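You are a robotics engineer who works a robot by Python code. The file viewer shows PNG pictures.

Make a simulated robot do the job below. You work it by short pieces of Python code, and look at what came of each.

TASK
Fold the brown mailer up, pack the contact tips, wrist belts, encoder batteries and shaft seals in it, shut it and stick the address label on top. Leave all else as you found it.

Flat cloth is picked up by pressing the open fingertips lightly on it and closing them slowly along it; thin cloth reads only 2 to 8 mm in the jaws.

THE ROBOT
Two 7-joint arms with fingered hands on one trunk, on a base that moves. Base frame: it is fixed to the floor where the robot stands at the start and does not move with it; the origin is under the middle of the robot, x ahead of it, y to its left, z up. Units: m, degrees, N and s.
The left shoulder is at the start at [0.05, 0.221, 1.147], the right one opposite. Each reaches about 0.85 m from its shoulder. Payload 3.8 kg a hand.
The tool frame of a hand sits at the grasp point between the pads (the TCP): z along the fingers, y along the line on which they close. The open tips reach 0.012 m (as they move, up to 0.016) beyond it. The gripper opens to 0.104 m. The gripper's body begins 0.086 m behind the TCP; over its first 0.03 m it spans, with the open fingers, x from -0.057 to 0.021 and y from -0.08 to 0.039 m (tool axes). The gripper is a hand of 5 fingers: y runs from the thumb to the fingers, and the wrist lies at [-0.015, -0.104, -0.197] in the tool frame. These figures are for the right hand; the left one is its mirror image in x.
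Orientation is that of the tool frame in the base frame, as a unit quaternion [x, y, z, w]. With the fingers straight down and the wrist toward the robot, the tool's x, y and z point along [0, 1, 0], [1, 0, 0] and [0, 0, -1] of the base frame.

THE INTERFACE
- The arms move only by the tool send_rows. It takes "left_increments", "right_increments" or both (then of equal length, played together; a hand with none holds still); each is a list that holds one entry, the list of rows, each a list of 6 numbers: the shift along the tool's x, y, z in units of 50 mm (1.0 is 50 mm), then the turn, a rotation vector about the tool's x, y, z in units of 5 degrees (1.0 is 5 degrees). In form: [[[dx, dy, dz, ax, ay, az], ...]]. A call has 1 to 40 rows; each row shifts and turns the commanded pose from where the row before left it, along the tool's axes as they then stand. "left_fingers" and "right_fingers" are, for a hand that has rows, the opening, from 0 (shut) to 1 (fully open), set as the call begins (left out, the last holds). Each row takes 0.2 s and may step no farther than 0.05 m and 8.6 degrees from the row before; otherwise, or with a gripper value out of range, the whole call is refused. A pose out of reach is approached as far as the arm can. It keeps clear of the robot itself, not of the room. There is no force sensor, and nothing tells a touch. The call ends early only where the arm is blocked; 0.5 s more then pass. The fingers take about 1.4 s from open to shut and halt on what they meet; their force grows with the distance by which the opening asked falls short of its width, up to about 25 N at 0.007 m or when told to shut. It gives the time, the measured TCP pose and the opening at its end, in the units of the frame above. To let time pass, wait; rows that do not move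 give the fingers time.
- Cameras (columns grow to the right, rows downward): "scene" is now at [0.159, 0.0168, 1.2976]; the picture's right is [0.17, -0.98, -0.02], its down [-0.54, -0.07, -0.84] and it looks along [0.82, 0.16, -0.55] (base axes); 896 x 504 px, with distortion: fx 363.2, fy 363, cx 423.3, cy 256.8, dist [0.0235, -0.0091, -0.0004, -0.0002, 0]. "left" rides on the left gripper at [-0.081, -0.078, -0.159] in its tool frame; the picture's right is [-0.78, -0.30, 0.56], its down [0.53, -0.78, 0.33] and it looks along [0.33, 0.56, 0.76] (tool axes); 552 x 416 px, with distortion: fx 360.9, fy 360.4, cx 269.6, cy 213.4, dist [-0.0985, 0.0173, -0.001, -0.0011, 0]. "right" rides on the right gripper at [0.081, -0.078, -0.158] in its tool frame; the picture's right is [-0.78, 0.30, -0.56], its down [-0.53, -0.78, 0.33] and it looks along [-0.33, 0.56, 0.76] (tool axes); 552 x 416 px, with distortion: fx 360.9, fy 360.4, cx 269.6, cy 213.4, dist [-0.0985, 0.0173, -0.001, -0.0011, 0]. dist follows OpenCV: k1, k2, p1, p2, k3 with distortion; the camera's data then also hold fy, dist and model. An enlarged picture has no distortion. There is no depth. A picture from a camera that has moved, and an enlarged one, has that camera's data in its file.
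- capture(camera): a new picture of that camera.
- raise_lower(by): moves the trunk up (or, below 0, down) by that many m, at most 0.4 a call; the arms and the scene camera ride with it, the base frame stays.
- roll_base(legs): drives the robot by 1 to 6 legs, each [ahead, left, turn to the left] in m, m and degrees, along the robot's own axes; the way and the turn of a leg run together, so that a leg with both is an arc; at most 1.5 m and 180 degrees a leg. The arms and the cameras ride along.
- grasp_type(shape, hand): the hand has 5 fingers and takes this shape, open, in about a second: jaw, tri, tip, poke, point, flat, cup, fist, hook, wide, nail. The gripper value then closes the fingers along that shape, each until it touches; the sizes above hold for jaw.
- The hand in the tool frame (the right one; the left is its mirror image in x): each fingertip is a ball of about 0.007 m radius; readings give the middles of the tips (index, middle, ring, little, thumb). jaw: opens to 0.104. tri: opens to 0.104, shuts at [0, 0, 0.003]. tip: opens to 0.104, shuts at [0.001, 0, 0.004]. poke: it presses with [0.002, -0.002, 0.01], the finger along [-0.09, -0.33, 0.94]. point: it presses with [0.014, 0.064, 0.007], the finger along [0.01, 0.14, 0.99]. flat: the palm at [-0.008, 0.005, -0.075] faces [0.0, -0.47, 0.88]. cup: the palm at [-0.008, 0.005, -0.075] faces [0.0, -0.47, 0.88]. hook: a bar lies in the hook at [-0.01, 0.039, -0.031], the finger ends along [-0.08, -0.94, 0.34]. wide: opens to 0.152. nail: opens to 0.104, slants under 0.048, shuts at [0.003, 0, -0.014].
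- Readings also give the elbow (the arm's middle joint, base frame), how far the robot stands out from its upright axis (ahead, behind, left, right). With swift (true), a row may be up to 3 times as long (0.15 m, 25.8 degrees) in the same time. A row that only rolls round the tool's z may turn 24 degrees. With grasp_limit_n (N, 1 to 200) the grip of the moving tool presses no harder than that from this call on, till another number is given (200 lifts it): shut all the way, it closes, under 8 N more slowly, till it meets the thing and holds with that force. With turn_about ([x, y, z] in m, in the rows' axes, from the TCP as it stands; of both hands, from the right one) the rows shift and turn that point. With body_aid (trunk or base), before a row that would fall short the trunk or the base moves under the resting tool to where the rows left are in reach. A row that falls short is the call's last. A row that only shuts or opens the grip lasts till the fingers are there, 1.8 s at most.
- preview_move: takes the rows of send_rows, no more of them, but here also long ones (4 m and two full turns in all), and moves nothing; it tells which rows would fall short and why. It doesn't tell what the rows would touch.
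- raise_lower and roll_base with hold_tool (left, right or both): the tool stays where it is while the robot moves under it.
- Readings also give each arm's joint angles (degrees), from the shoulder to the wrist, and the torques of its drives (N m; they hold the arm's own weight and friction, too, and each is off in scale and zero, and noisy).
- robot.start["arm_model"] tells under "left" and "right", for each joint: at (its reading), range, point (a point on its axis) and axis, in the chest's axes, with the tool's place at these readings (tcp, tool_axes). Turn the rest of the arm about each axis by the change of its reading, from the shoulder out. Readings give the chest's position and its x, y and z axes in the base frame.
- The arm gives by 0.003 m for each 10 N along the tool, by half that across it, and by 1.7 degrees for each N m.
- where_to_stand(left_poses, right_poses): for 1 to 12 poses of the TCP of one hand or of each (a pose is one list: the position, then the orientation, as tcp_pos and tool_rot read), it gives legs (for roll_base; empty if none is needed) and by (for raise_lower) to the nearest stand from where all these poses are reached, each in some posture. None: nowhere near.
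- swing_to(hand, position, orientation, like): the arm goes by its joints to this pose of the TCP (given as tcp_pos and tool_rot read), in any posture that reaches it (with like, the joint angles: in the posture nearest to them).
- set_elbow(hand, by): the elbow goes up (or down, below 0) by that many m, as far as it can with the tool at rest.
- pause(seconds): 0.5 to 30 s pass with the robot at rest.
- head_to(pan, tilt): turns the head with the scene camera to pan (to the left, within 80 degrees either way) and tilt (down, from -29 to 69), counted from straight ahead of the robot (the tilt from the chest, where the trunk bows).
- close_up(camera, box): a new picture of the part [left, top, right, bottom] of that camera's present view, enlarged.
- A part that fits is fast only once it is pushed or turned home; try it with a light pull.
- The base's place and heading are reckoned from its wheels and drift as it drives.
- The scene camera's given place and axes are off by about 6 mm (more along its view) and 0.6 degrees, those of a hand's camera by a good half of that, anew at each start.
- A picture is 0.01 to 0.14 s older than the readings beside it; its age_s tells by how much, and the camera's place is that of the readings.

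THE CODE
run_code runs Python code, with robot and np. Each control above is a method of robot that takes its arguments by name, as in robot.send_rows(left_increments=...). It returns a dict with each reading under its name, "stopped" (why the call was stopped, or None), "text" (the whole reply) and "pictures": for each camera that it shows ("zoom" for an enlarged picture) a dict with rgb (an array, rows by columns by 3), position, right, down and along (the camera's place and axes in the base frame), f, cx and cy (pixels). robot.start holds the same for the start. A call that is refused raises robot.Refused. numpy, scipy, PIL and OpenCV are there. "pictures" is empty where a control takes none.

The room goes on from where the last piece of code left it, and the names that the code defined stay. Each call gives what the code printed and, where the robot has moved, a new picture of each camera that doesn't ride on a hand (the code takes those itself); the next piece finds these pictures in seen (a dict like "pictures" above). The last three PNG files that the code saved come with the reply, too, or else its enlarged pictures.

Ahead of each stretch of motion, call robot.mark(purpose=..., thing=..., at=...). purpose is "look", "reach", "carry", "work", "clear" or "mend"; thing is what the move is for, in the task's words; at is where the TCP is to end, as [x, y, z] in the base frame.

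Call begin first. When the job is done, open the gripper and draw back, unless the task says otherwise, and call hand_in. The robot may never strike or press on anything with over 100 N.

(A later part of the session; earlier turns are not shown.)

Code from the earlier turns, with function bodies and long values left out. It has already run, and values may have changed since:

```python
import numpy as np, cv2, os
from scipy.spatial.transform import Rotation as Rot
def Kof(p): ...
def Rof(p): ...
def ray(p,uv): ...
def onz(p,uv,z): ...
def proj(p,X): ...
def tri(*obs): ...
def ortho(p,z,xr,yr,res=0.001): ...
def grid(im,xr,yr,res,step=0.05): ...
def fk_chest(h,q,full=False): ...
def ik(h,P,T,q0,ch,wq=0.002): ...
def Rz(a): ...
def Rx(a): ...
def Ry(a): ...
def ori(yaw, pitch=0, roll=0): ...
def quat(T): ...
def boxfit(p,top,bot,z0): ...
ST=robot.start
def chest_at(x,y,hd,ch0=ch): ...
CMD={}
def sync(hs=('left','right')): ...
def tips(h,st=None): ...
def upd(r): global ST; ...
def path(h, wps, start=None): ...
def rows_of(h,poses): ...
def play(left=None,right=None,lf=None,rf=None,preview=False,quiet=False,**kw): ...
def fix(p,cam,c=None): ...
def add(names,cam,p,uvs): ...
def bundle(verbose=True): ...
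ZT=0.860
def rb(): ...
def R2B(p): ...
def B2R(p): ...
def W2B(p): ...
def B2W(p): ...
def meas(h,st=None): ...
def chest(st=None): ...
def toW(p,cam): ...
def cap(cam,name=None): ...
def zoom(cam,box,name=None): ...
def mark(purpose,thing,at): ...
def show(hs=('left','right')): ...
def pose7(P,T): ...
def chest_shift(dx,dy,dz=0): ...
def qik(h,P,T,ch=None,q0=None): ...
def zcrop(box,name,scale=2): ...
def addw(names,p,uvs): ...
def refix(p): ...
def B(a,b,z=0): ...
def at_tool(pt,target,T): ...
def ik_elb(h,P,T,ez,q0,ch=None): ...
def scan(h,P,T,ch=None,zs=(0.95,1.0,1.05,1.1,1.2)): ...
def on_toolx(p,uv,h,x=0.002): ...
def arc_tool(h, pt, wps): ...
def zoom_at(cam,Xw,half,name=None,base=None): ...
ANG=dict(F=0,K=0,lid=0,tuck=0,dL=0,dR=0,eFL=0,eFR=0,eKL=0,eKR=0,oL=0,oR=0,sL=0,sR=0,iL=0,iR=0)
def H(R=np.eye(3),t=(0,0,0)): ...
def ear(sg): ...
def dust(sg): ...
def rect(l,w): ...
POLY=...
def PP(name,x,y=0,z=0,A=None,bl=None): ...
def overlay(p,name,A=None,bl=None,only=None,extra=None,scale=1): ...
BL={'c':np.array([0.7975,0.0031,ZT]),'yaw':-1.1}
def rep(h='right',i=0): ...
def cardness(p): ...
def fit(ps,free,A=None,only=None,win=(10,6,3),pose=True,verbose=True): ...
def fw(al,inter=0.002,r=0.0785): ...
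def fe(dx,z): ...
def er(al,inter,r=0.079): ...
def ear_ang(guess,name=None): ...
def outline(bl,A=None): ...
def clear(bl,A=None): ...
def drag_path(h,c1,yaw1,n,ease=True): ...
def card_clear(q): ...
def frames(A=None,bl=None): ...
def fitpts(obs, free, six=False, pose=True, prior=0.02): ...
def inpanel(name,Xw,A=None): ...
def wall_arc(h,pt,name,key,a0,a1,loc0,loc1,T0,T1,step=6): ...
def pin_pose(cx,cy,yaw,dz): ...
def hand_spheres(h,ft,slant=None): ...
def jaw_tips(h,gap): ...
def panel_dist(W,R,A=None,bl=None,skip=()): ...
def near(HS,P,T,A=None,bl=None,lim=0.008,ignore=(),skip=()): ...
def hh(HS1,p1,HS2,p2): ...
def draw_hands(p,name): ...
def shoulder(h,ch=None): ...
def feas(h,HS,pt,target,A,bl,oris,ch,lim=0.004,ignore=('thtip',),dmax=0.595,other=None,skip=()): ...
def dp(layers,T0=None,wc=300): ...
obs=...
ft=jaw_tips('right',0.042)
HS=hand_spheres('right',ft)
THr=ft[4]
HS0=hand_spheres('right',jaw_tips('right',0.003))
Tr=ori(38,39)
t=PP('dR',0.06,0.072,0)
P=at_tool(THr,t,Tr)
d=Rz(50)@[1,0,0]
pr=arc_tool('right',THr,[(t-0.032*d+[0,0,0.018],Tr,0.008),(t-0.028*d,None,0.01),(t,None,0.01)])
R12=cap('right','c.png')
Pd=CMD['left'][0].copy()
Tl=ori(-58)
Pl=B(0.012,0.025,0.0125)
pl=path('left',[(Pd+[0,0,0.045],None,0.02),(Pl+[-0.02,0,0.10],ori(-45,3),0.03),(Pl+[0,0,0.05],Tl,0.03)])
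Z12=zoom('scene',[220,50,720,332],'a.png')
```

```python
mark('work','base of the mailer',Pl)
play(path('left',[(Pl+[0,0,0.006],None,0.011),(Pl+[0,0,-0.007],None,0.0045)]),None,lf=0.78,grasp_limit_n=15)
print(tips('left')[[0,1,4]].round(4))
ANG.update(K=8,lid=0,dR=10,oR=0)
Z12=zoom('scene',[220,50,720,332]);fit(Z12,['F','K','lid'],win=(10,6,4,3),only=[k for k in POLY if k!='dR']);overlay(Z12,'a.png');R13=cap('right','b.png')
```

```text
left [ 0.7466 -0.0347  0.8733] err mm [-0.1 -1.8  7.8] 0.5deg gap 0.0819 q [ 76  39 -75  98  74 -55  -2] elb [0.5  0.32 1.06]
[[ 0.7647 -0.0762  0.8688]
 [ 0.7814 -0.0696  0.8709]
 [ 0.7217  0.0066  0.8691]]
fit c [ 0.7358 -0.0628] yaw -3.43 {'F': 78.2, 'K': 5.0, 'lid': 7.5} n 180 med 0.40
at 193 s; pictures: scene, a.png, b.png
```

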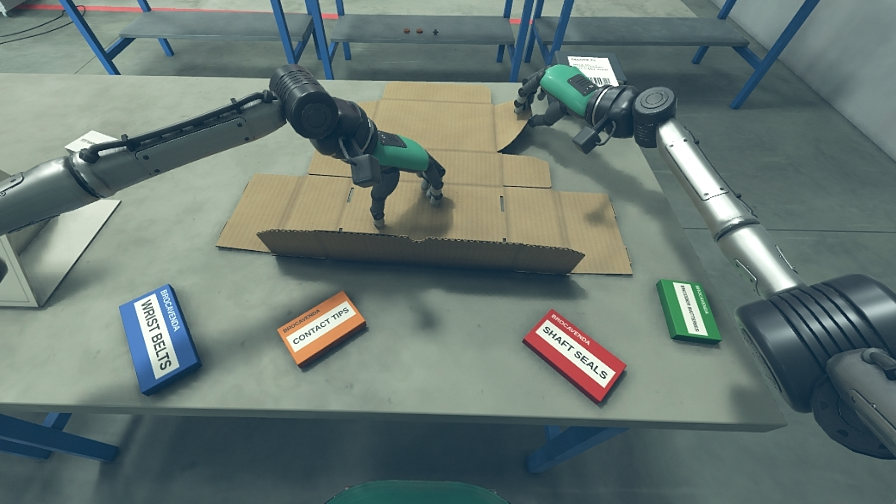

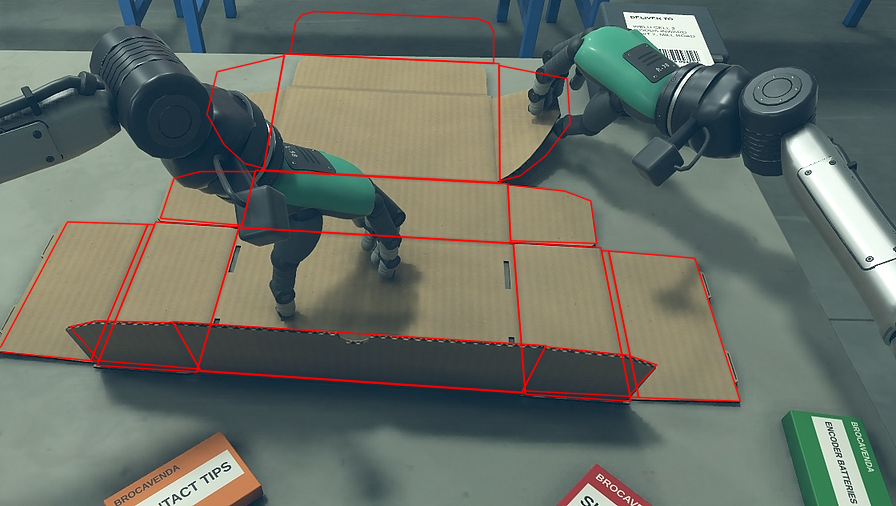

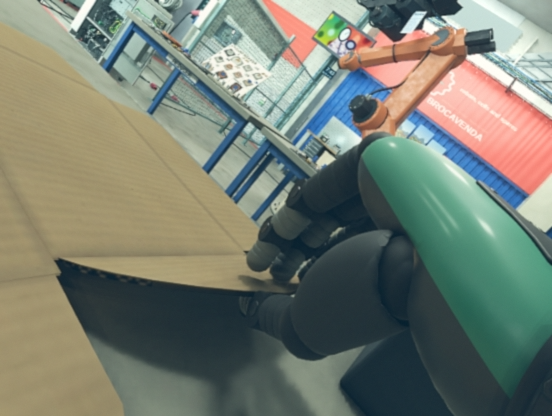

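```python
ORI_R=[((y,p,r),ori(y,p,r)) for y in range(25,126,10) for p in range(0,101,10) for r in range(-40,81,10)]
ft=jaw_tips('right',0.08);HS=hand_spheres('right',ft);lay=[];tg=[]
def thumb_ok(o,A,bl):
    # the thumb's last link must not cross the flap far from the tip
    return True
als=(10,25,40,55,70,85,100,118,135)
for al in als:
    A={**ANG,'K':al,'lid':min(12,al*0.2),'dR':14,'oR':0};t=PP('dR',0.055,0.08,-0.0125,A);tg.append(t)
    lay.append(feas('right',HS,ft[4],t,A,BL,ORI_R,chest(),lim=-0.003,ignore=('thtip',),dmax=0.6))
print([len(l) for l in lay])
if all(lay):
    q=np.array(ST['right_joint angles'])
    for al,t,(o,d) in zip(als,tg,dp(lay,CMD['right'][1],wc=100)): print(al,o[0],round(d,3),end=' ');q=qik('right',at_tool(ft[4],t,o[1]),o[1],None,q)
```

```text
[26, 39, 58, 111, 199, 350, 528, 730, 861]
10 (35, 60, 0) -0.0 right [ 0.984 -0.239  0.936] [ 51.  15.  -9.  50. 116. -38. -96.] err 0.000 0.0 elbow [ 0.48 -0.35  0.96] wrist [ 0.81 -0.38  0.94]
25 (45, 70, 0) 0.0 right [ 0.96  -0.241  0.982] [  53.   15.   -4.   46.  124.  -54. -101.] err 0.000 0.0 elbow [ 0.49 -0.36  0.97] wrist [ 0.81 -0.41  0.95]
40 (55, 70, 0) -0.0 right [ 0.931 -0.238  1.019] [ 55.  19.  -7.  48. 124. -62. -92.] err 0.000 0.0 elbow [ 0.49 -0.37  0.98] wrist [ 0.82 -0.43  0.99]
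55 (65, 70, 0) 0.001 right [ 0.893 -0.234  1.046] [ 56.  22.  -8.  52. 126. -71. -85.] err 0.000 0.0 elbow [ 0.49 -0.39  0.99] wrist [ 0.81 -0.44  1.02]
70 (75, 70, 0) 0.004 right [ 0.85  -0.231  1.062] [ 56.  24.  -9.  55. 129. -79. -80.] err 0.000 0.0 elbow [ 0.49 -0.4   0.99] wrist [ 0.81 -0.45  1.03]
85 (85, 70, 0) 0.007 right [ 0.807 -0.228  1.066] [ 54.  25.  -9.  58. 132. -87. -77.] err 0.000 0.0 elbow [ 0.48 -0.4   0.99] wrist [ 0.8  -0.45  1.04]
100 (95, 60, 0) 0.011 right [ 0.763 -0.218  1.057] [ 55.  29. -14.  63. 130. -94. -72.] err 0.000 0.0 elbow [ 0.48 -0.42  0.99] wrist [ 0.8  -0.44  1.06]
118 (95, 60, 0) 0.011 right [ 0.718 -0.216  1.035] [ 43.  32. -10.  78. 132. -90. -71.] err 0.000 0.0 elbow [ 0.43 -0.43  0.96] wrist [ 0.75 -0.44  1.04]
135 (95, 60, 0) 0.01 right [ 0.684 -0.213  1.003] [ 33.  33.  -7.  86. 132. -89. -73.] err 0.000 0.0 elbow [ 0.4  -0.44  0.94] wrist [ 0.72 -0.43  1.01]
at 193 s; pictures: none, as the robot has not moved
```

```python
HSl=hand_spheres('left',ST['left_fingertips'])
ig=('f0tip','f1tip','f2tip','thtip')
for al,(a,b,yaw) in ((60,(0.012,0.025,-58)),(80,(0.012,0.025,-58)),(85,(-0.02,0.06,-65)),(100,(-0.025,0.07,-70)),(105,(-0.025,0.07,-70)),(100,(-0.025,0.16,-65)),(100,(-0.02,0.235,-55)),(120,(-0.02,0.235,-55)),(138,(-0.02,0.235,-55)),(138,(-0.02,0.245,-50))):
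    A={**ANG,'K':al,'lid':12,'dR':14,'dL':0};T=ori(yaw);P=B(a,b,0.0135)
    print(al,a,b,yaw,near(HSl,P,T,A,lim=0.012,ignore=ig,skip=('base','oL','sL','iL')))
q=qik('left',B(-0.02,0.24,0.0135),ori(-52));print(card_clear(q))
ft=jaw_tips('right',0.098);HS=hand_spheres('right',ft)
SW={10:(38,52,0),25:(46,66,0),40:(55,70,0),55:(65,70,0),70:(75,70,0),85:(85,68,0),100:(92,62,0),118:(92,58,0),135:(90,55,0)}
for al,o in SW.items():
    for ld in (5,18):
        A={**ANG,'K':al,'lid':min(ld,al*0.3),'dR':14};T=ori(*o);P=at_tool(ft[4],PP('dR',0.054,0.085,-0.0115,A),T);print(al,ld,near(HS,P,T,A,lim=0.008,ignore=('thtip',)))
```

```text
60 0.012 0.025 -58 {}
80 0.012 0.025 -58 {'f3-K': 8, 'f3tip-K': 5}
85 -0.02 0.06 -65 {}
100 -0.025 0.07 -70 {}
105 -0.025 0.07 -70 {'palm-lid': 12, 'wrist-dL': 4}
100 -0.025 0.16 -65 {}
100 -0.02 0.235 -55 {}
120 -0.02 0.235 -55 {'f2-eKL': 7}
138 -0.02 0.235 -55 {'f1-eKL': 3, 'f2-eKL': -4, 'f3tip-eKL': 12}
138 -0.02 0.245 -50 {'f1-eKL': 7, 'f2-eKL': 11}
left [0.73  0.178 0.874] [ 70.  69. -70. 104.  94. -52. -24.] err 0.000 0.0 elbow [0.39 0.42 1.1 ] wrist [0.68 0.27 1.07]
0.14
10 5 {'thip-dR': -8, 'th-dR': 0}
10 18 {'thip-dR': -8, 'th-dR': 0}
25 5 {'thip-dR': -5, 'th-dR': 3}
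25 18 {'thip-dR': -5, 'th-dR': 3}
40 5 {'thip-dR': -3, 'th-dR': 6}
40 18 {'thip-dR': -4, 'th-dR': 6}
55 5 {'thip-dR': -1, 'th-dR': 8}
55 18 {'thip-dR': -1, 'th-dR': 8}
70 5 {'thip-dR': 2}
70 18 {'thip-dR': 2}
85 5 {'thip-dR': 6}
85 18 {'thip-dR': 6}
100 5 {'f0tip-tuck': 7}
100 18 {}
118 5 {}
118 18 {}
135 5 {}
135 18 {}
at 193 s; pictures: none, as the robot has not moved
```

```python
def sw_ori(al):
    k=sorted(SW);return ori(*[np.interp(al,k,[SW[x][i] for x in k]) for i in range(3)])
def sw_pt(al,ld=None,dR=14,loc=(0.054,0.085,-0.0115)):
    return PP('dR',*loc,{'K':al,'lid':min(12,al*0.2) if ld is None else ld,'dR':dR})
t0=CMD['right'][0]+CMD['right'][1]@np.array(ST['right_fingertips'][4]);y0=ST['right_fingertips'][4][1];T0=CMD['right'][1]
pr=[];n=7;rv=Rot.from_matrix(T0.T@sw_ori(25)).as_rotvec()
for i in range(1,n+1):
    s=i/n;T=T0@Rot.from_rotvec(rv*s).as_matrix();pt=np.array([0,np.interp(i*0.2+0.15,[0,1.15],[y0,-0.0565]),0.003])
    pr.append((at_tool(pt,t0+(sw_pt(25)-t0)*s,T),T))
THr=np.array([0,-0.0565,0.002])
for al in np.arange(30,56,5): pr.append((at_tool(THr,sw_pt(al),sw_ori(al)),sw_ori(al)))
mark('work','lid and back wall of the mailer',pr[-1][0])
play(None,pr,rf=0.94);rep('right',4);show(['left'])
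Z13=zoom('scene',[220,0,720,282],'a.png');R13=cap('right','b.png')
```

```text
right [ 0.896  -0.2304  1.0595] err mm [ 0.3 -0.7  0.3] 0.4deg gap 0.0975 q [ 57  23 -10  53 127 -69 -85] elb [ 0.49 -0.39  0.99]
[ 0.0004 -0.0566  0.0019] [ 0.8886 -0.2464  1.0057] [17.22, 2.57, 3.77, 5.59, 1.31, 0.06, -0.06]
left [ 0.7471 -0.0347  0.8735] err mm [ 0.4 -1.9  8. ] 0.6deg gap 0.0808 q [ 76  39 -75  98  74 -55  -2] elb [0.5  0.32 1.06]
at 197 s; pictures: scene, a.png, b.png
```

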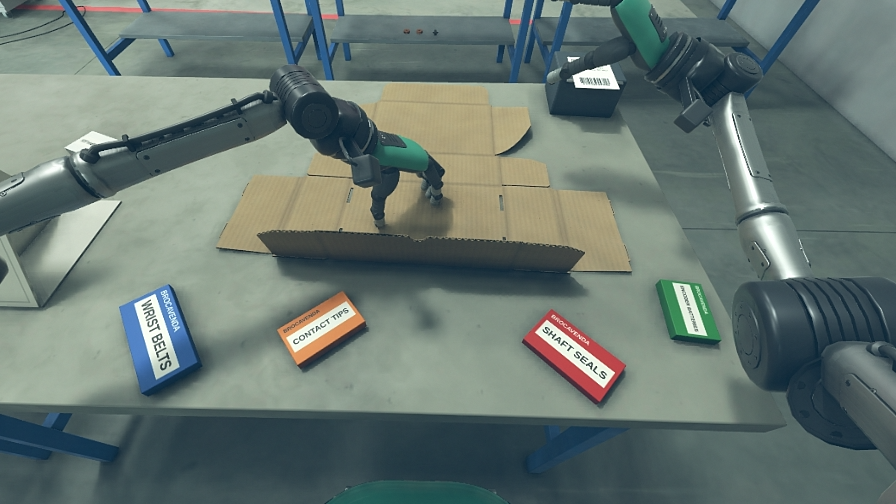

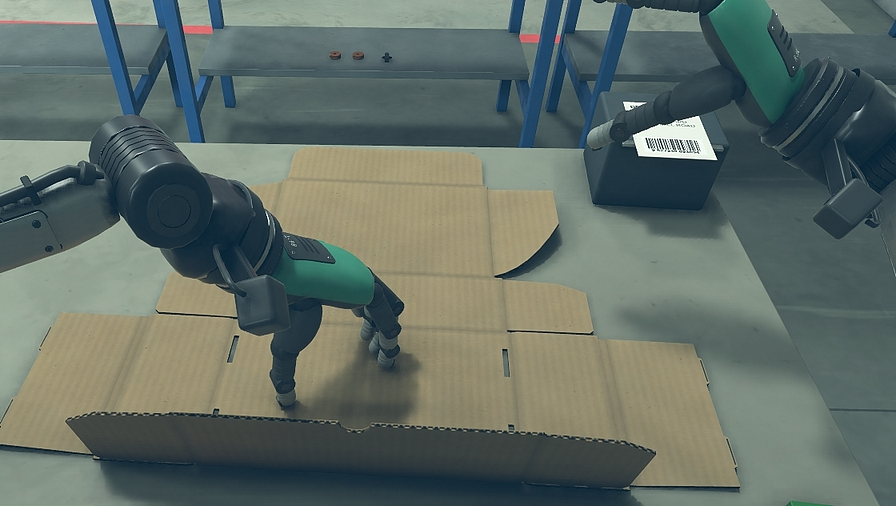

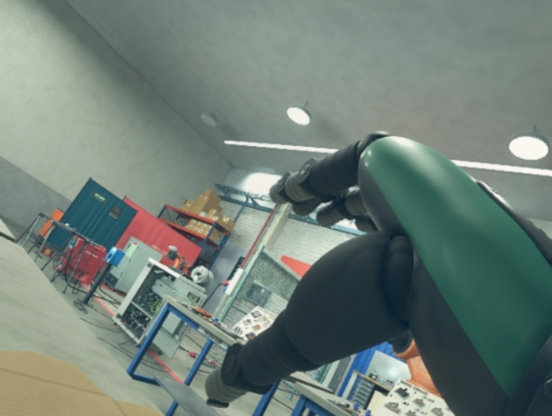

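```python
Z13=zoom('scene',[400,70,620,194],'a.png')
ANG.update(K=0,lid=0,dR=20)
Z14=zoom('scene',[220,50,720,332]);fit(Z14,['F','K','dR'],win=(8,6,4,3));overlay(Z14,'b.png')
print([PP('dR',0.07,y,-0.0015).round(3) for y in (0.07,0.132)])
```

```text
fit c [ 0.7372 -0.0615] yaw -2.77 {'F': 78.4, 'K': 0.2, 'dR': 12.3} n 210 med 0.53
[array([ 0.962, -0.259,  0.875]), array([ 1.024, -0.262,  0.876])]
at 197 s; pictures: a.png, b.png
```

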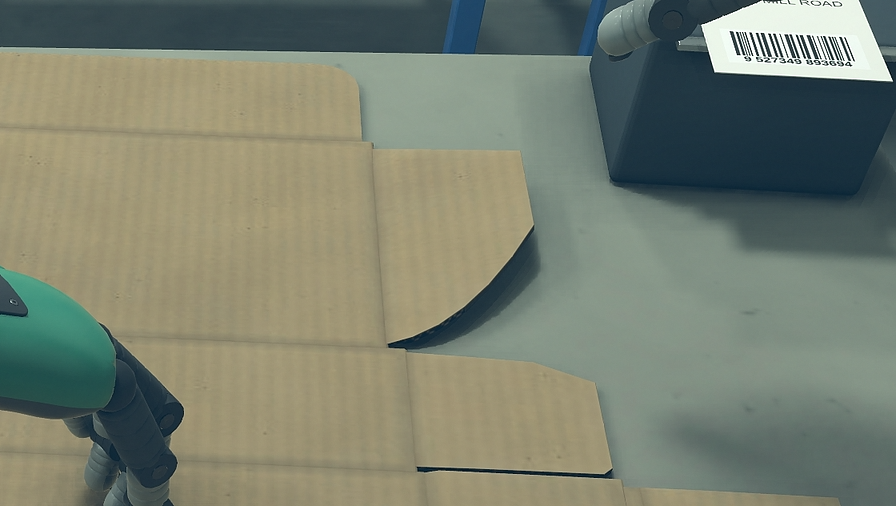

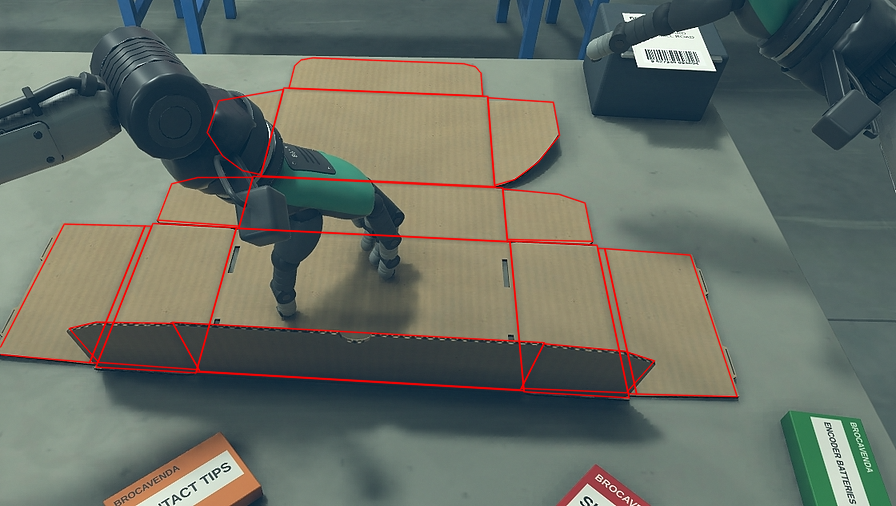

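```python
THr=np.array(ST['right_fingertips'][4])
SW={0:(32,57,0),10:(34,60,0),25:(44,68,0),40:(55,70,0),55:(65,70,0),70:(75,70,0),85:(85,68,0),100:(92,62,0),118:(92,58,0),135:(90,55,0)}
def sw_pt(al,ld=None,d=0.036,x=0.08,n=0.004):
    return PP('lid',x,-0.118-d,n,{'K':al,'lid':min(12,al*0.2) if ld is None else ld})
T0=sw_ori(0);t1=np.array([0.952,-0.275,0.869]);t2=np.array([0.968,-0.244,0.869])
mark('mend','lid and back wall of the mailer',at_tool(THr,t2,T0))
pr=arc_tool('right',THr,[((0.945,-0.283,0.905),T0,0.035),(t1,None,0.013),(t2,None,0.008)])
t3=sw_pt(8,n=0);print(t3,near(HS,*pr[-1]))
play(None,pr);rep('right',4);R13=cap('right','b.png')
pr=arc_tool('right',THr,[(t3,sw_ori(8),0.008)])
for al in (12,16,20,25): pr.append((at_tool(THr,sw_pt(al),sw_ori(al)),sw_ori(al)))
play(None,pr);rep('right',4);show(['left'])
Z13=zoom('scene',[220,0,720,282],'a.png');R13=cap('right','c.png')
```

```text
[ 0.97204192 -0.2270679   0.88597535] {'thtip-dR': -5, 'thip-dR': -9, 'th-dR': 4, 'thtip-table': 0, 'thip-table': 6}
right [ 0.9927 -0.2306  0.9177] err mm [-0.3 -1.8  0.2] 0.4deg gap 0.0975 q [ 51  15 -13  50 115 -32 -94] elb [ 0.48 -0.35  0.96]
[-0.0021 -0.0564  0.0022] [ 0.9694 -0.248   0.8693] [15.68, -1.03, 2.31, 5.95, 0.92, -0.53, 0.07]
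right [ 0.9674 -0.2128  0.9922] err mm [-0.6  0.2  0.2] 0.3deg gap 0.0975 q [ 53  14  -8  51 121 -48 -97] elb [ 0.49 -0.35  0.97]
[ 0.0011 -0.0581  0.0003] [ 0.9514 -0.2271  0.9382] [16.73, 2.38, 2.6, 6.51, 1.04, -0.06, 0.01]
left [ 0.7489 -0.0354  0.8746] err mm [ 2.3 -2.5  9.1] 0.6deg gap 0.0794 q [ 76  39 -75  98  74 -55  -1] elb [0.5  0.32 1.06]
at 203 s; pictures: scene, b.png, a.png, c.png
```

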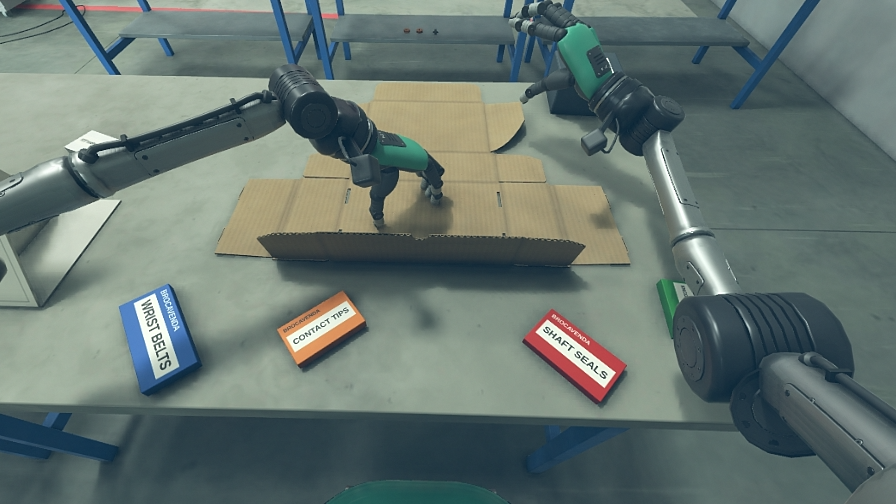

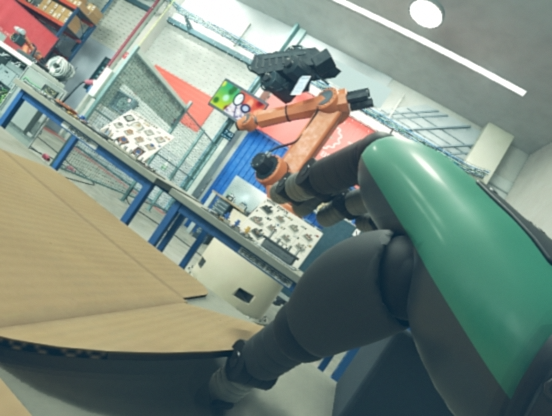

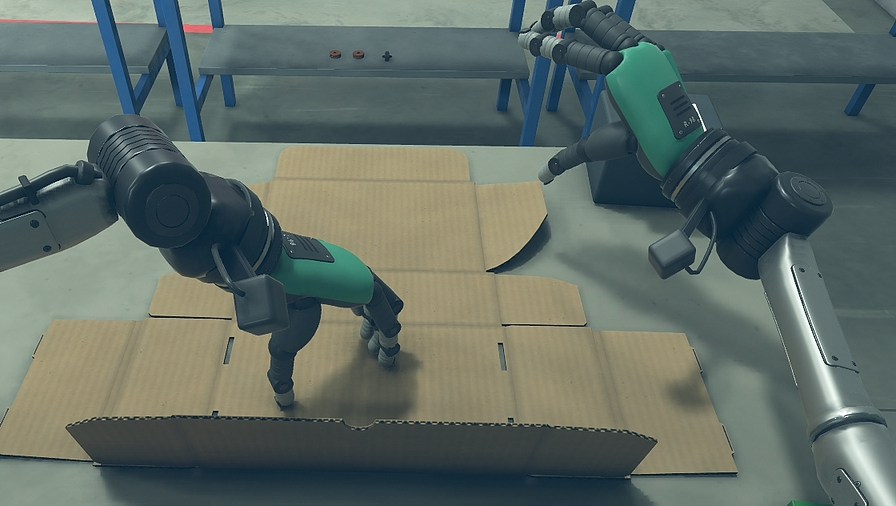

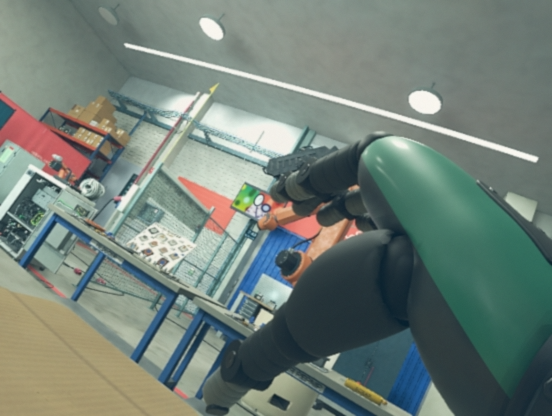

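```python
BL['yaw']=0;ANG['dR']=16
Z14=zoom('scene',[220,50,720,332]);fit(Z14,['F','K','dR'],win=(10,6,4,3));overlay(Z14,'b.png')
print([PP('dR',0.07,y,-0.0015).round(4) for y in (0.07,0.132)])
```

```text
fit c [ 0.7384 -0.0594] yaw -0.43 {'F': 78.7, 'K': 0.2, 'dR': 15.8} n 214 med 0.53
[array([ 0.9714, -0.2469,  0.8798]), array([ 1.0334, -0.2474,  0.8801])]
at 203 s; pictures: b.png
```

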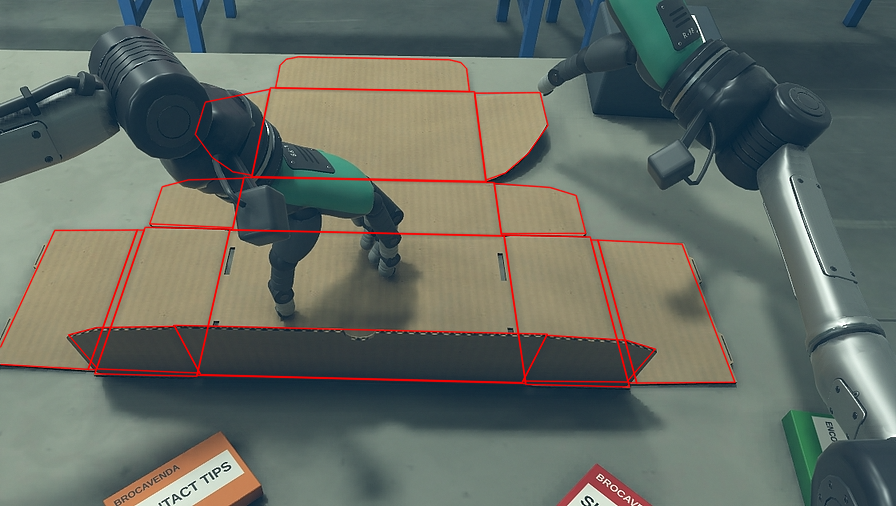

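```python
T0=ori(34,58);T1=ori(40,70)
t1=np.array([0.958,-0.262,0.869]);t2=np.array([0.976,-0.237,0.869]);t3=np.array([0.973,-0.233,0.905])
print(near(HS,at_tool(THr,t2,T0),T0),near(HS,at_tool(THr,t3,T1),T1,{'K':12,'lid':2,'dR':20}));qik('right',at_tool(THr,t3,T1),T1)
mark('mend','lid and back wall of the mailer',at_tool(THr,t3,T1))
pr=arc_tool('right',THr,[((0.95,-0.268,0.91),T0,0.02),(t1,None,0.014),(t2,None,0.008)])
Pl=CMD['left'][0]+[0,0,-0.004]
play(path('left',[(Pl,None,0.001)]),pr);rep('right',4);R13=cap('right','b.png')
play(None,arc_tool('right',THr,[(t3,T1,0.006)]));rep('right',4)
Z13=zoom('scene',[400,40,700,210],'a.png');R13=cap('right','c.png')
```

```text
{'thtip-dR': 0, 'thip-dR': -2, 'th-dR': 7, 'thtip-table': 1, 'thip-table': 5} {'thtip-dR': 1, 'thip-dR': -1, 'th-dR': 5}
right [ 0.987 -0.222  0.959] [  57.   10.   -3.   36.  125.  -51. -111.] err 0.000 0.0 elbow [ 0.51 -0.33  0.98] wrist [ 0.83 -0.38  0.93]
left [ 0.7488 -0.0359  0.8745] err mm [ 2.1 -3.  13. ] 0.8deg gap 0.0793 q [ 76  39 -75  98  74 -55  -1] elb [0.5  0.32 1.06]
right [ 0.9986 -0.2217  0.9192] err mm [-1.2 -0.2  1.2] 0.5deg gap 0.0957 q [  55   12  -10   42  116  -37 -100] elb [ 0.5  -0.34  0.97]
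[-0.0012 -0.0566  0.0022] [ 0.9761 -0.2388  0.8701] [17.7, -0.13, 2.49, 6.42, 1.08, -0.45, 0.02]
right [ 0.986  -0.2222  0.9596] err mm [-0.7 -0.2  0.8] 0.5deg gap 0.0972 q [  57   10   -2   36  124  -52 -111] elb [ 0.51 -0.33  0.98]
[-0.0003 -0.0571  0.0028] [ 0.9736 -0.2336  0.905 ] [19.2, 1.47, 2.1, 6.56, 1.29, -0.63, 0.03]
at 208 s; pictures: scene, b.png, a.png, c.png
```

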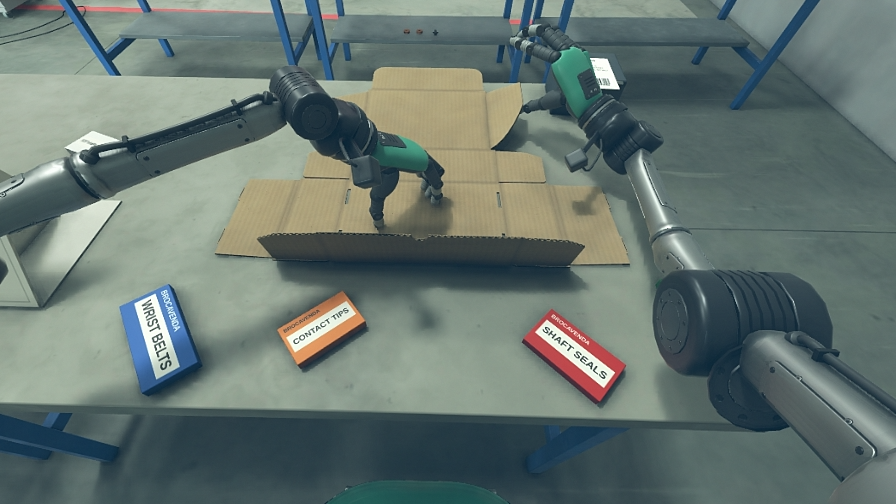

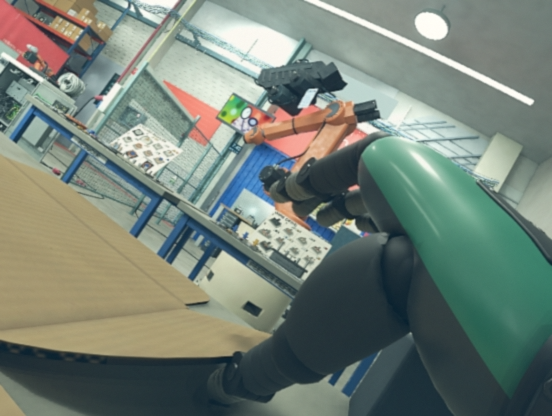

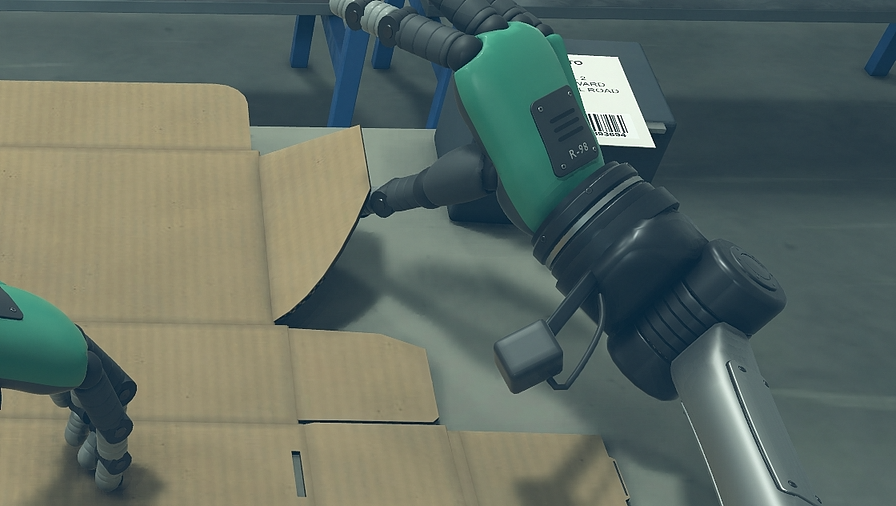

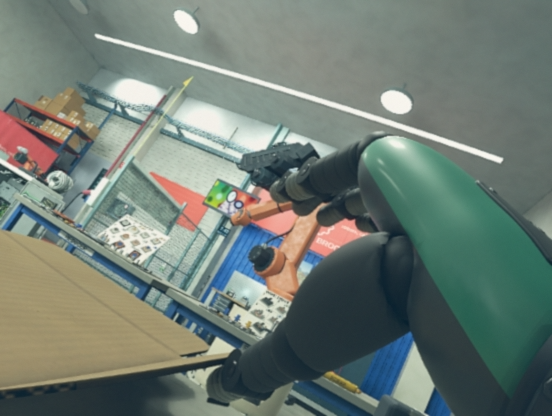

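```python
show(['left','right'])
print(BL, ANG)
p=cap('scene','s.png')
z=zoom('scene',[220,50,720,332],'z.png')
pr=cap('right','r.png')
```

```text
left [ 0.7488 -0.0359  0.8744] err mm [ 2.1 -3.  12.9] 0.8deg gap 0.0793 q [ 76  39 -75  98  74 -55  -1] elb [0.5  0.32 1.06]
right [ 0.986  -0.2222  0.9596] err mm [-0.7 -0.2  0.8] 0.5deg gap 0.0972 q [  57   10   -2   36  124  -52 -111] elb [ 0.51 -0.33  0.98]
{'c': array([ 0.7383629 , -0.05943027,  0.86      ]), 'yaw': np.float64(-0.4310346348516296), 'pitch': 0, 'roll': 0} {'F': np.float64(78.71123944322476), 'K': np.float64(0.2484269464347083), 'lid': 0, 'tuck': 0, 'dL': 0, 'dR': np.float64(15.83409070664), 'eFL': 0, 'eFR': 0, 'eKL': 0, 'eKR': 0, 'oL': 0, 'oR': 0, 'sL': 0, 'sR': 0, 'iL': 0, 'iR': 0}
at 208 s; pictures: s.png, z.png, r.png
```

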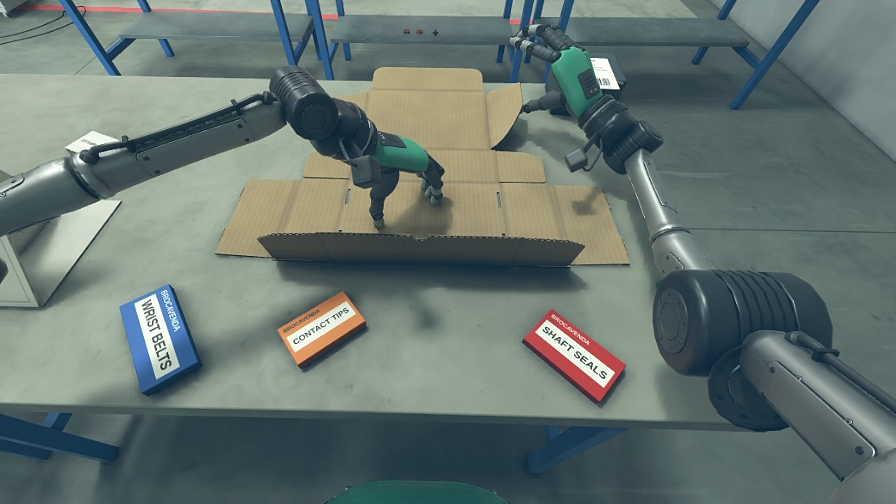

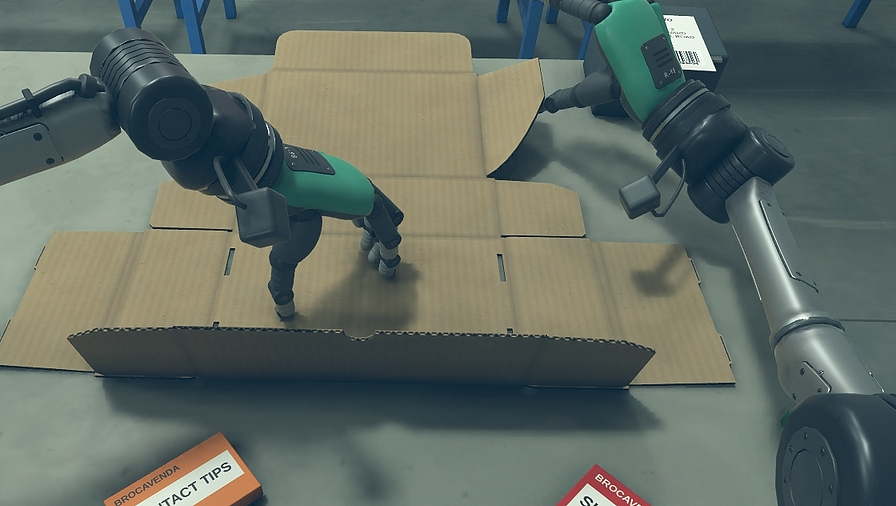

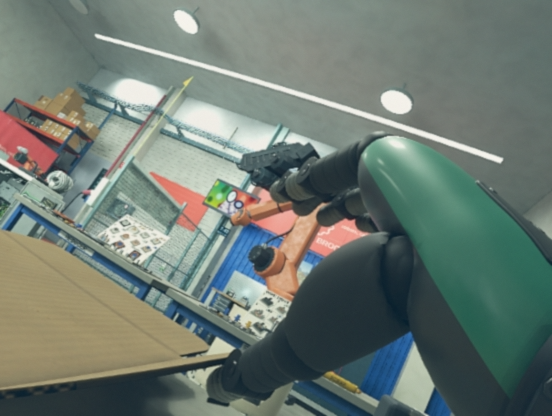

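```python
import inspect
print({k:np.round(v,4).tolist() for k,v in POLY.items() if k in('dR','lid','K','eKR','oR','iR','sR','tuck')})
z=zoom_at('scene',np.array([0.97,-0.21,0.9]),50,'z.png')
```

```text
{'K': [[0.0, -0.1257], [0.0785, -0.1257], [0.0785, 0.1257], [0.0, 0.1257]], 'lid': [[0.0, -0.118], [0.164, -0.118], [0.164, 0.118], [0.0, 0.118]], 'tuck': [[0.0, -0.112], [0.05, -0.112], [0.064, -0.106], [0.07, -0.092], [0.07, 0.092], [0.064, 0.106], [0.05, 0.112], [0.0, 0.112]], 'eKR': [[0.0, 0.003], [0.079, 0.006], [0.079, 0.061], [0.055, 0.0726], [0.0, 0.077]], 'dR': [[0.0, 0.002], [0.02, 0.007], [0.045, 0.03], [0.07, 0.07], [0.07, 0.132], [0.0, 0.161]], 'oR': [[0.0, -0.0855], [0.08, -0.0855], [0.08, 0.0855], [0.0, 0.0855]], 'sR': [[0.0, -0.0815], [0.0064, -0.0815], [0.0064, 0.0815], [0.0, 0.0815]], 'iR': [[0.0, -0.0815], [0.0767, -0.0785], [0.0767, 0.0785], [0.0, 0.0815]]}
at 208 s; pictures: z.png
```

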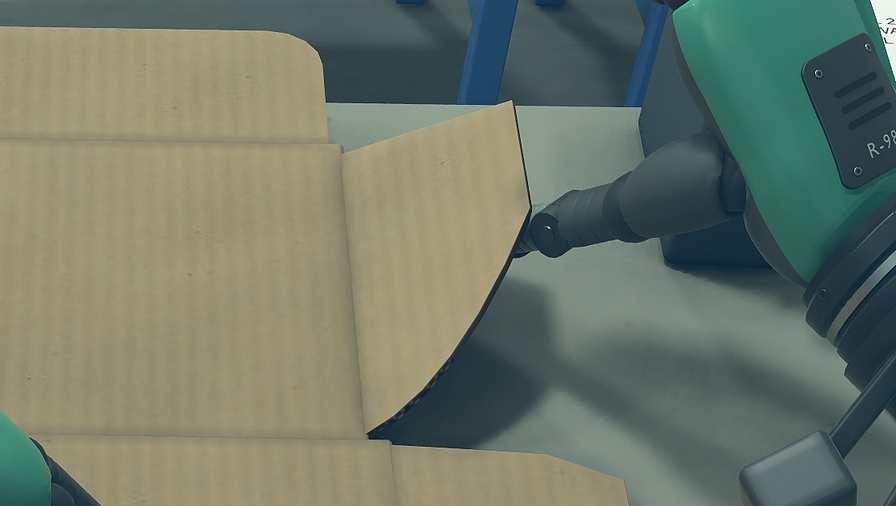

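```python
z=zoom('scene',[220,50,720,332])
ANG['dR']=38;ANG['K']=2
r=fit(z,['K','lid','dR','F'])
print(r,BL,ANG)
overlay(z,'o.png')
print(tips('right'))
print(inpanel('dR',tips('right')[4]))
```

```text
fit c [ 0.7384 -0.0599] yaw -0.40 {'K': 4.7, 'lid': 2.6, 'dR': 36.7, 'F': 78.8} n 224 med 0.53
None {'c': array([ 0.7383919 , -0.05993347,  0.86      ]), 'yaw': np.float64(-0.3952396382999668), 'pitch': 0, 'roll': 0} {'F': np.float64(78.81400010533827), 'K': np.float64(4.669527562065108), 'lid': np.float64(2.573984205573946), 'tuck': 0, 'dL': 0, 'dR': np.float64(36.7171658493064), 'eFL': 0, 'eFR': 0, 'eKL': 0, 'eKR': 0, 'oL': 0, 'oR': 0, 'sL': 0, 'sR': 0, 'iL': 0, 'iR': 0}
[[ 0.99886733 -0.20315713  1.00917936]
 [ 1.00960407 -0.21553477  1.0113534 ]
 [ 1.0176624  -0.23097524  1.01211846]
 [ 1.01556393 -0.25297629  1.01881548]
 [ 0.97360989 -0.2336452   0.90496862]]
[ 0.05983186  0.07625984 -0.01024311]
at 208 s; pictures: o.png
```

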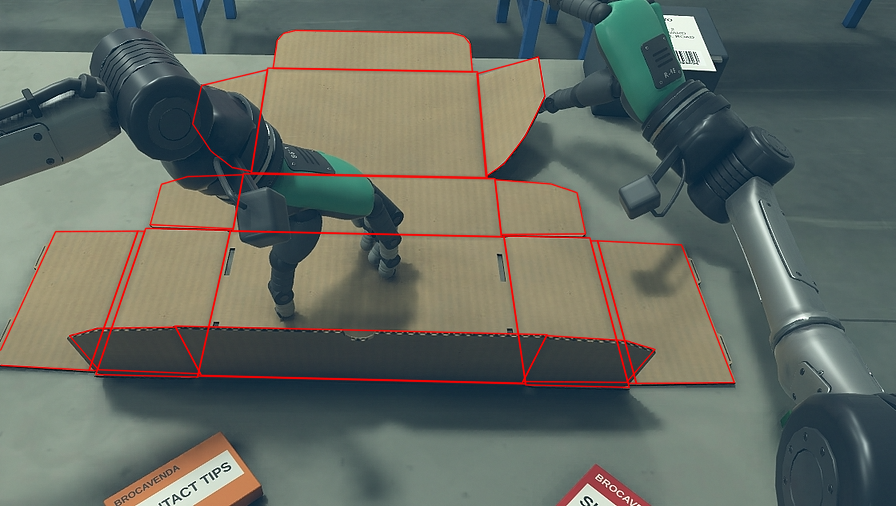

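```python
from scipy.optimize import least_squares
GG=280
LEN={'K':0.2514,'lid':0.236,'dR':0.159}
def area_c(poly):
    p=np.array(poly);x,y=p[:,0],p[:,1];x1,y1=np.roll(x,-1),np.roll(y,-1);c=x*y1-x1*y;a=c.sum()/2
    return abs(a),np.array([((x+x1)*c).sum(),((y+y1)*c).sum()])/(6*a)
AC={k:area_c(v) for k,v in POLY.items()}
def Ugrav(A):
    f=frames(A);return GG*sum(AC[k][0]*(f[k]@np.r_[AC[k][1],0,1])[2] for k in ('K','lid','tuck','dL','dR','eKL','eKR'))
def eel(th,rest): return min(th-rest,0.29*th+6.9)
def qs(K,panel,loc,rest):
    def res(v):
        A={'K':K,'lid':v[0],'dR':v[1]};n=frames(A)[panel][:3,2];out=[]
        for k in ('K','lid','dR'):
            A2=dict(A);A2[k]+=0.01;r=np.radians(0.01)
            dU=(Ugrav(A2)-Ugrav(A))/r;dx=(PP(panel,*loc,A=A2)-PP(panel,*loc,A=A))@n/r
            out.append(LEN[k]*eel(A[k],rest.get(k,0))+dU-v[2]*dx)
        return out
    s=least_squares(res,[5,30,30]);return s.x
rest={'dR':19}
print(qs(4.7,'dR',(0.06,0.076,-0.0102),rest))
PLAN=[(5,'dR',0.052,0.074),(6,'dR',0.04,0.07),(8,'dR',0.028,0.066),(14,'dR',0.02,0.06),(25,'dR',0.014,0.05),(40,'dR',0.010,0.04),(55,'dR',0.006,0.03),(70,'dR',0.002,0.022),(85,'dR',0.0,0.015),(100,'dR',0.0,0.012),(118,'dR',0.0,0.01),(135,'dR',0.0,0.01)]
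QS=[]
for K,pn,x,y in PLAN:
    v=qs(K,pn,(x,y,-0.0102),rest);A={'K':K,'lid':v[0],'dR':v[1]};X=PP(pn,x,y,-0.0102,A);QS.append((A,X))
    T=sw_ori(K);P=at_tool(THr,X,T)
    HSr=hand_spheres('right',jaw_tips('right',0.098))
    print(K,v.round(1),X.round(3),near(HSr,P,T,A,lim=0.006,ignore=('thtip',)),'dw %.3f'%np.linalg.norm(P+T@HSr[1][0]-shoulder('right')))
```

```text
[ 1.77296887 33.86482922 40.37615611]
5 [ 1.8 31.9 40.6] [ 0.973 -0.229  0.896] {'thip-dR': -1, 'th-dR': 5} dw 0.585
6 [ 2.  29.3 42.4] [ 0.969 -0.219  0.89 ] {'thip-dR': -2, 'th-dR': -3} dw 0.584
8 [ 2.6 26.7 46.2] [ 0.965 -0.209  0.888] {'thip-dR': -3, 'th-dR': -9} dw 0.581
14 [ 3.5 25.2 52.7] [ 0.957 -0.202  0.898] {'thip-dR': -4, 'th-dR': -10} dw 0.577
25 [ 3.8 24.  60.4] [ 0.94  -0.196  0.916] {'thip-dR': -3, 'th-dR': -9} dw 0.578
40 [ 4.4 23.1 69.3] [ 0.916 -0.192  0.937] {'thip-dR': -3, 'th-dR': -7} dw 0.582
55 [ 4.7 21.7 77.6] [ 0.889 -0.188  0.949] {'f2tip-lid': 3, 'f3tip-lid': 1, 'palm-dR': -7, 'f3-dR': -11, 'f3tip-dR': -4, 'thip-dR': -1, 'th-dR': -8} dw 0.585
70 [ 5.1 19.9 83.9] [ 0.864 -0.184  0.956] {'f0tip-lid': 5, 'f1-lid': -6, 'f1tip-lid': -6, 'f2-lid': -1, 'palm-dR': -10, 'f1-dR': -5, 'f2-dR': -2, 'thip-dR': 1, 'th-dR': -9} dw 0.592
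85 [ 5.6 19.  90. ] [ 0.839 -0.182  0.956] {'f0-lid': -9, 'f0tip-lid': 0, 'palm-dR': 0, 'f0-dR': -9, 'thip-dR': 4, 'th-dR': 5} dw 0.600
100 [ 7.3 19.1 93. ] [ 0.814 -0.182  0.955] {} dw 0.594
118 [ 9.5 19.3 96.6] [ 0.786 -0.182  0.946] {} dw 0.565
135 [ 18.6  19.4 102.3] [ 0.761 -0.181  0.931] {} dw 0.535
at 208 s; pictures: none, as the robot has not moved
```

```python
ORIS=[((y,p,r),ori(y,p,r)) for y in range(20,131,6) for p in range(40,111,5) for r in range(-40,41,10)]
def plan_sw(PLAN,rest,lim=0.0,T0=None,dmax=0.592):
    layers=[];Q=[]
    for K,pn,x,y in PLAN:
        v=qs(K,pn,(x,y,-0.0102),rest);A={'K':K,'lid':v[0],'dR':v[1]};X=PP(pn,x,y,-0.0102,A);Q.append((A,X))
        L=feas('right',HSr,THr,X,A,BL,ORIS,chest(),lim=-0.02,dmax=dmax)
        b=max(l[1] for l in L);L=[l for l in L if l[1]>min(lim,b-0.002)]
        print(K,v.round(1),len(L),round(b*1000,1));layers.append(L)
    o=dp(layers,T0,wc=100)
    for (A,X),l in zip(Q,o):
        T=l[0][1];P=at_tool(THr,X,T);print(A['K'],l[0][0],X.round(3),near(HSr,P,T,A,lim=0.005,ignore=('thtip',)),'dw %.3f'%np.linalg.norm(P+T@HSr[1][0]-shoulder('right')))
    return Q,o
Q,o=plan_sw(PLAN,rest,T0=CMD['right'][1])
```

```text
5 [ 1.8 31.9 40.6] 20 2.0
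6 [ 2.  29.3 42.4] 10 -0.1
8 [ 2.6 26.7 46.2] 12 -3.5
14 [ 3.5 25.2 52.7] 53 -5.4
25 [ 3.8 24.  60.4] 25 -4.1
40 [ 4.4 23.1 69.3] 41 -3.2
55 [ 4.7 21.7 77.6] 27 -2.7
70 [ 5.1 19.9 83.9] 9 -2.3
85 [ 5.6 19.  90. ] 49 4.0
100 [ 7.3 19.1 93. ] 241 8.9
118 [ 9.5 19.3 96.6] 533 14.7
135 [ 18.6  19.4 102.3] 788 16.4
5 (32, 70, 0) [ 0.973 -0.229  0.896] {'thip-dR': 2} dw 0.591
6 (32, 70, 0) [ 0.969 -0.219  0.89 ] {'thip-dR': 1, 'th-dR': 0, 'wrist-iR': 4} dw 0.589
8 (32, 70, 0) [ 0.965 -0.209  0.888] {'thip-dR': 0, 'th-dR': -4, 'wrist-iR': 2, 'wrist-table': 5} dw 0.585
14 (38, 70, 0) [ 0.957 -0.202  0.898] {'thip-dR': -1, 'th-dR': -6} dw 0.587
25 (44, 75, 0) [ 0.94  -0.196  0.916] {'thip-dR': -1, 'th-dR': -6} dw 0.586
40 (50, 85, 0) [ 0.916 -0.192  0.937] {'thip-dR': -1, 'th-dR': -4, 'wrist-iR': -3, 'wrist-table': 0} dw 0.587
55 (98, 85, -40) [ 0.889 -0.188  0.949] {'f3-dR': -1, 'thip-dR': -1, 'th-dR': -3} dw 0.585
70 (56, 90, 10) [ 0.864 -0.184  0.956] {'f1tip-lid': 4, 'f1-dR': -3, 'f1tip-dR': -3, 'f2-dR': -2, 'f2tip-dR': 2, 'thip-dR': 0, 'th-dR': 0, 'wrist-iR': 3, 'wrist-table': 1} dw 0.588
85 (56, 75, 20) [ 0.839 -0.182  0.956] {'f0-lid': 4, 'palm-dR': 2, 'f0-dR': 3, 'thip-dR': 1, 'th-dR': 1} dw 0.576
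100 (86, 70, 0) [ 0.814 -0.182  0.955] {} dw 0.582
118 (92, 65, 0) [ 0.786 -0.182  0.946] {} dw 0.573
135 (92, 60, 0) [ 0.761 -0.181  0.931] {} dw 0.547
at 208 s; pictures: none, as the robot has not moved
```

```python
PLAN=[(6,'dR',0.046,0.074),(9,'dR',0.036,0.072),(15,'dR',0.032,0.072),(25,'dR',0.032,0.074),(37,'dR',0.032,0.078),(48,'dR',0.032,0.082),(58,'dR',0.03,0.082),(68,'dR',0.025,0.075),(78,'dR',0.015,0.055),(88,'dR',0.005,0.03),(100,'dR',0.0,0.015),(118,'dR',0.0,0.01),(135,'dR',0.0,0.008)]
Q,o=plan_sw(PLAN,rest,T0=CMD['right'][1],dmax=0.596)
```

```text
6 [ 2.3 30.7 41.9] 13 2.1
9 [ 3.7 29.3 47.2] 9 -2.1
15 [ 5.  28.8 50.3] 10 -2.2
25 [ 6.9 29.4 53.1] 12 -1.0
37 [ 9.5 29.7 54.4] 13 0.1
48 [20.9 29.6 53.3] 35 2.3
58 [32.6 29.  53. ] 195 6.3
68 [40.9 27.9 55.8] 424 11.2
78 [35.6 25.2 63.8] 433 12.0
88 [15.3 21.5 77.2] 233 8.8
100 [ 8.4 19.1 89.8] 284 10.5
118 [ 9.5 19.3 96.6] 543 14.7
135 [ 15.   19.4 103.7] 767 15.8
6 (44, 70, -10) [ 0.972 -0.224  0.895] {'thip-dR': 2, 'th-dR': 3} dw 0.596
9 (44, 70, -10) [ 0.969 -0.216  0.898] {'thip-dR': 0, 'th-dR': -3} dw 0.590
15 (38, 75, 0) [ 0.965 -0.212  0.913] {'thip-dR': 1, 'th-dR': -3} dw 0.595
25 (32, 80, 10) [ 0.954 -0.212  0.94 ] {'thip-dR': 0, 'th-dR': -2} dw 0.592
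37 (50, 85, 0) [ 0.934 -0.212  0.971] {'thip-dR': 1, 'th-dR': -1} dw 0.594
48 (62, 85, 0) [ 0.898 -0.212  1.   ] {'thip-dR': 2, 'th-dR': 1} dw 0.589
58 (74, 80, 0) [ 0.858 -0.21   1.011] {'thip-dR': 4} dw 0.583
68 (86, 70, 0) [ 0.825 -0.205  1.006] {} dw 0.585
78 (92, 60, 0) [ 0.819 -0.196  0.991] {} dw 0.592
88 (92, 55, 0) [ 0.825 -0.187  0.972] {} dw 0.596
100 (92, 50, 0) [ 0.813 -0.182  0.958] {} dw 0.581
118 (92, 50, 0) [ 0.786 -0.182  0.946] {} dw 0.557
135 (92, 50, 0) [ 0.763 -0.181  0.93 ] {} dw 0.539
at 208 s; pictures: none, as the robot has not moved
```

```python
def sw_wp(K,x,y,o,step=0.012,rest=rest):
    v=qs(K,'dR',(x,y,-0.0102),rest);A={'K':K,'lid':v[0],'dR':v[1]};X=PP('dR',x,y,-0.0102,A);T=ori(*o);P=at_tool(THr,X,T)
    print(K,v[:2].round(0),X.round(3),near(HSr,P,T,A,lim=0.005,ignore=('thtip',)),'dw %.3f'%np.linalg.norm(P+T@HSr[1][0]-shoulder('right')))
    return (X,T,step,4)
wps=[sw_wp(7,0.046,0.074,(39,70,0),0.006),sw_wp(10,0.037,0.072,(39,71,0),0.006),sw_wp(16,0.032,0.072,(40,74,0),0.008),sw_wp(25,0.032,0.074,(44,79,0),0.01)]
ps=arc_tool('right',THr,wps);print(len(ps))
r=play(right=ps,preview=True)
```

```text
7 [ 3. 31.] [ 0.971 -0.224  0.899] {'thip-dR': 2, 'th-dR': 4} dw 0.605
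10 [ 4. 30.] [ 0.968 -0.217  0.902] {'thip-dR': 1, 'th-dR': -1} dw 0.601
16 [ 5. 29.] [ 0.964 -0.212  0.916] {'thip-dR': 0, 'th-dR': -3} dw 0.597
25 [ 7. 29.] [ 0.954 -0.212  0.94 ] {'thip-dR': 1, 'th-dR': -2} dw 0.596
9
every row is in reach
right fingertips at the last pose, as now bent (base frame): [[0.63, -0.088, 1.048], [0.617, -0.077, 1.05], [0.607, -0.063, 1.051], [0.607, -0.04, 1.054], [0.64, -0.067, 0.941]]
at 208 s; pictures: scene
```

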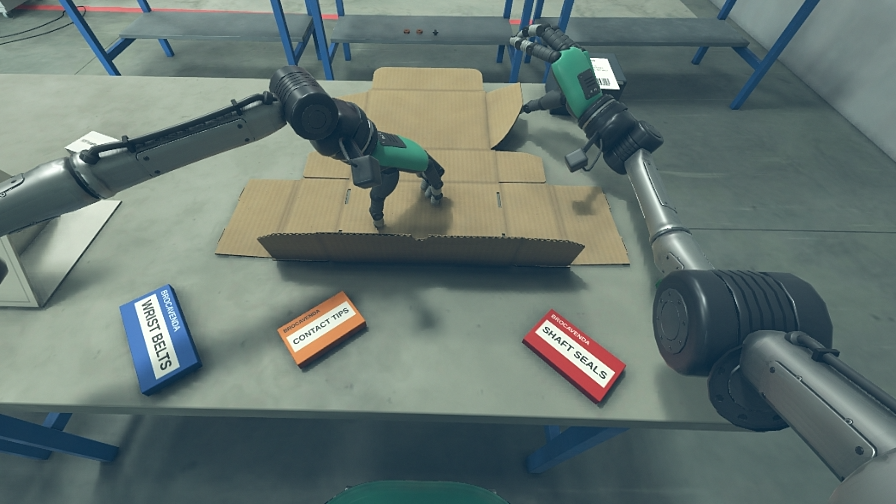

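```python
mark('work','brown mailer: back wall',ps[-1][0])
r=play(right=ps)
z=zoom('scene',[220,30,720,312])
ANG.update(K=25,lid=7,dR=33)
fit(z,['K','lid','dR'],win=(16,8,3))
overlay(z,'o.png')
print(inpanel('dR',tips('right')[4]))
pr=cap('right','r.png')
```

```text
right [ 0.9599 -0.2061  0.9956] err mm [-0.4  0.2 -0.5] 0.4deg gap 0.0996 q [  53    9   -1   44  130  -55 -111] elb [ 0.49 -0.33  0.96]
fit c [ 0.7382 -0.0595] yaw -0.36 {'K': 12.8, 'lid': 36.7, 'dR': 70.0} n 215 med 0.57
[ 0.00875367  0.07912939 -0.03300081]
at 210 s; pictures: scene, o.png, r.png
```

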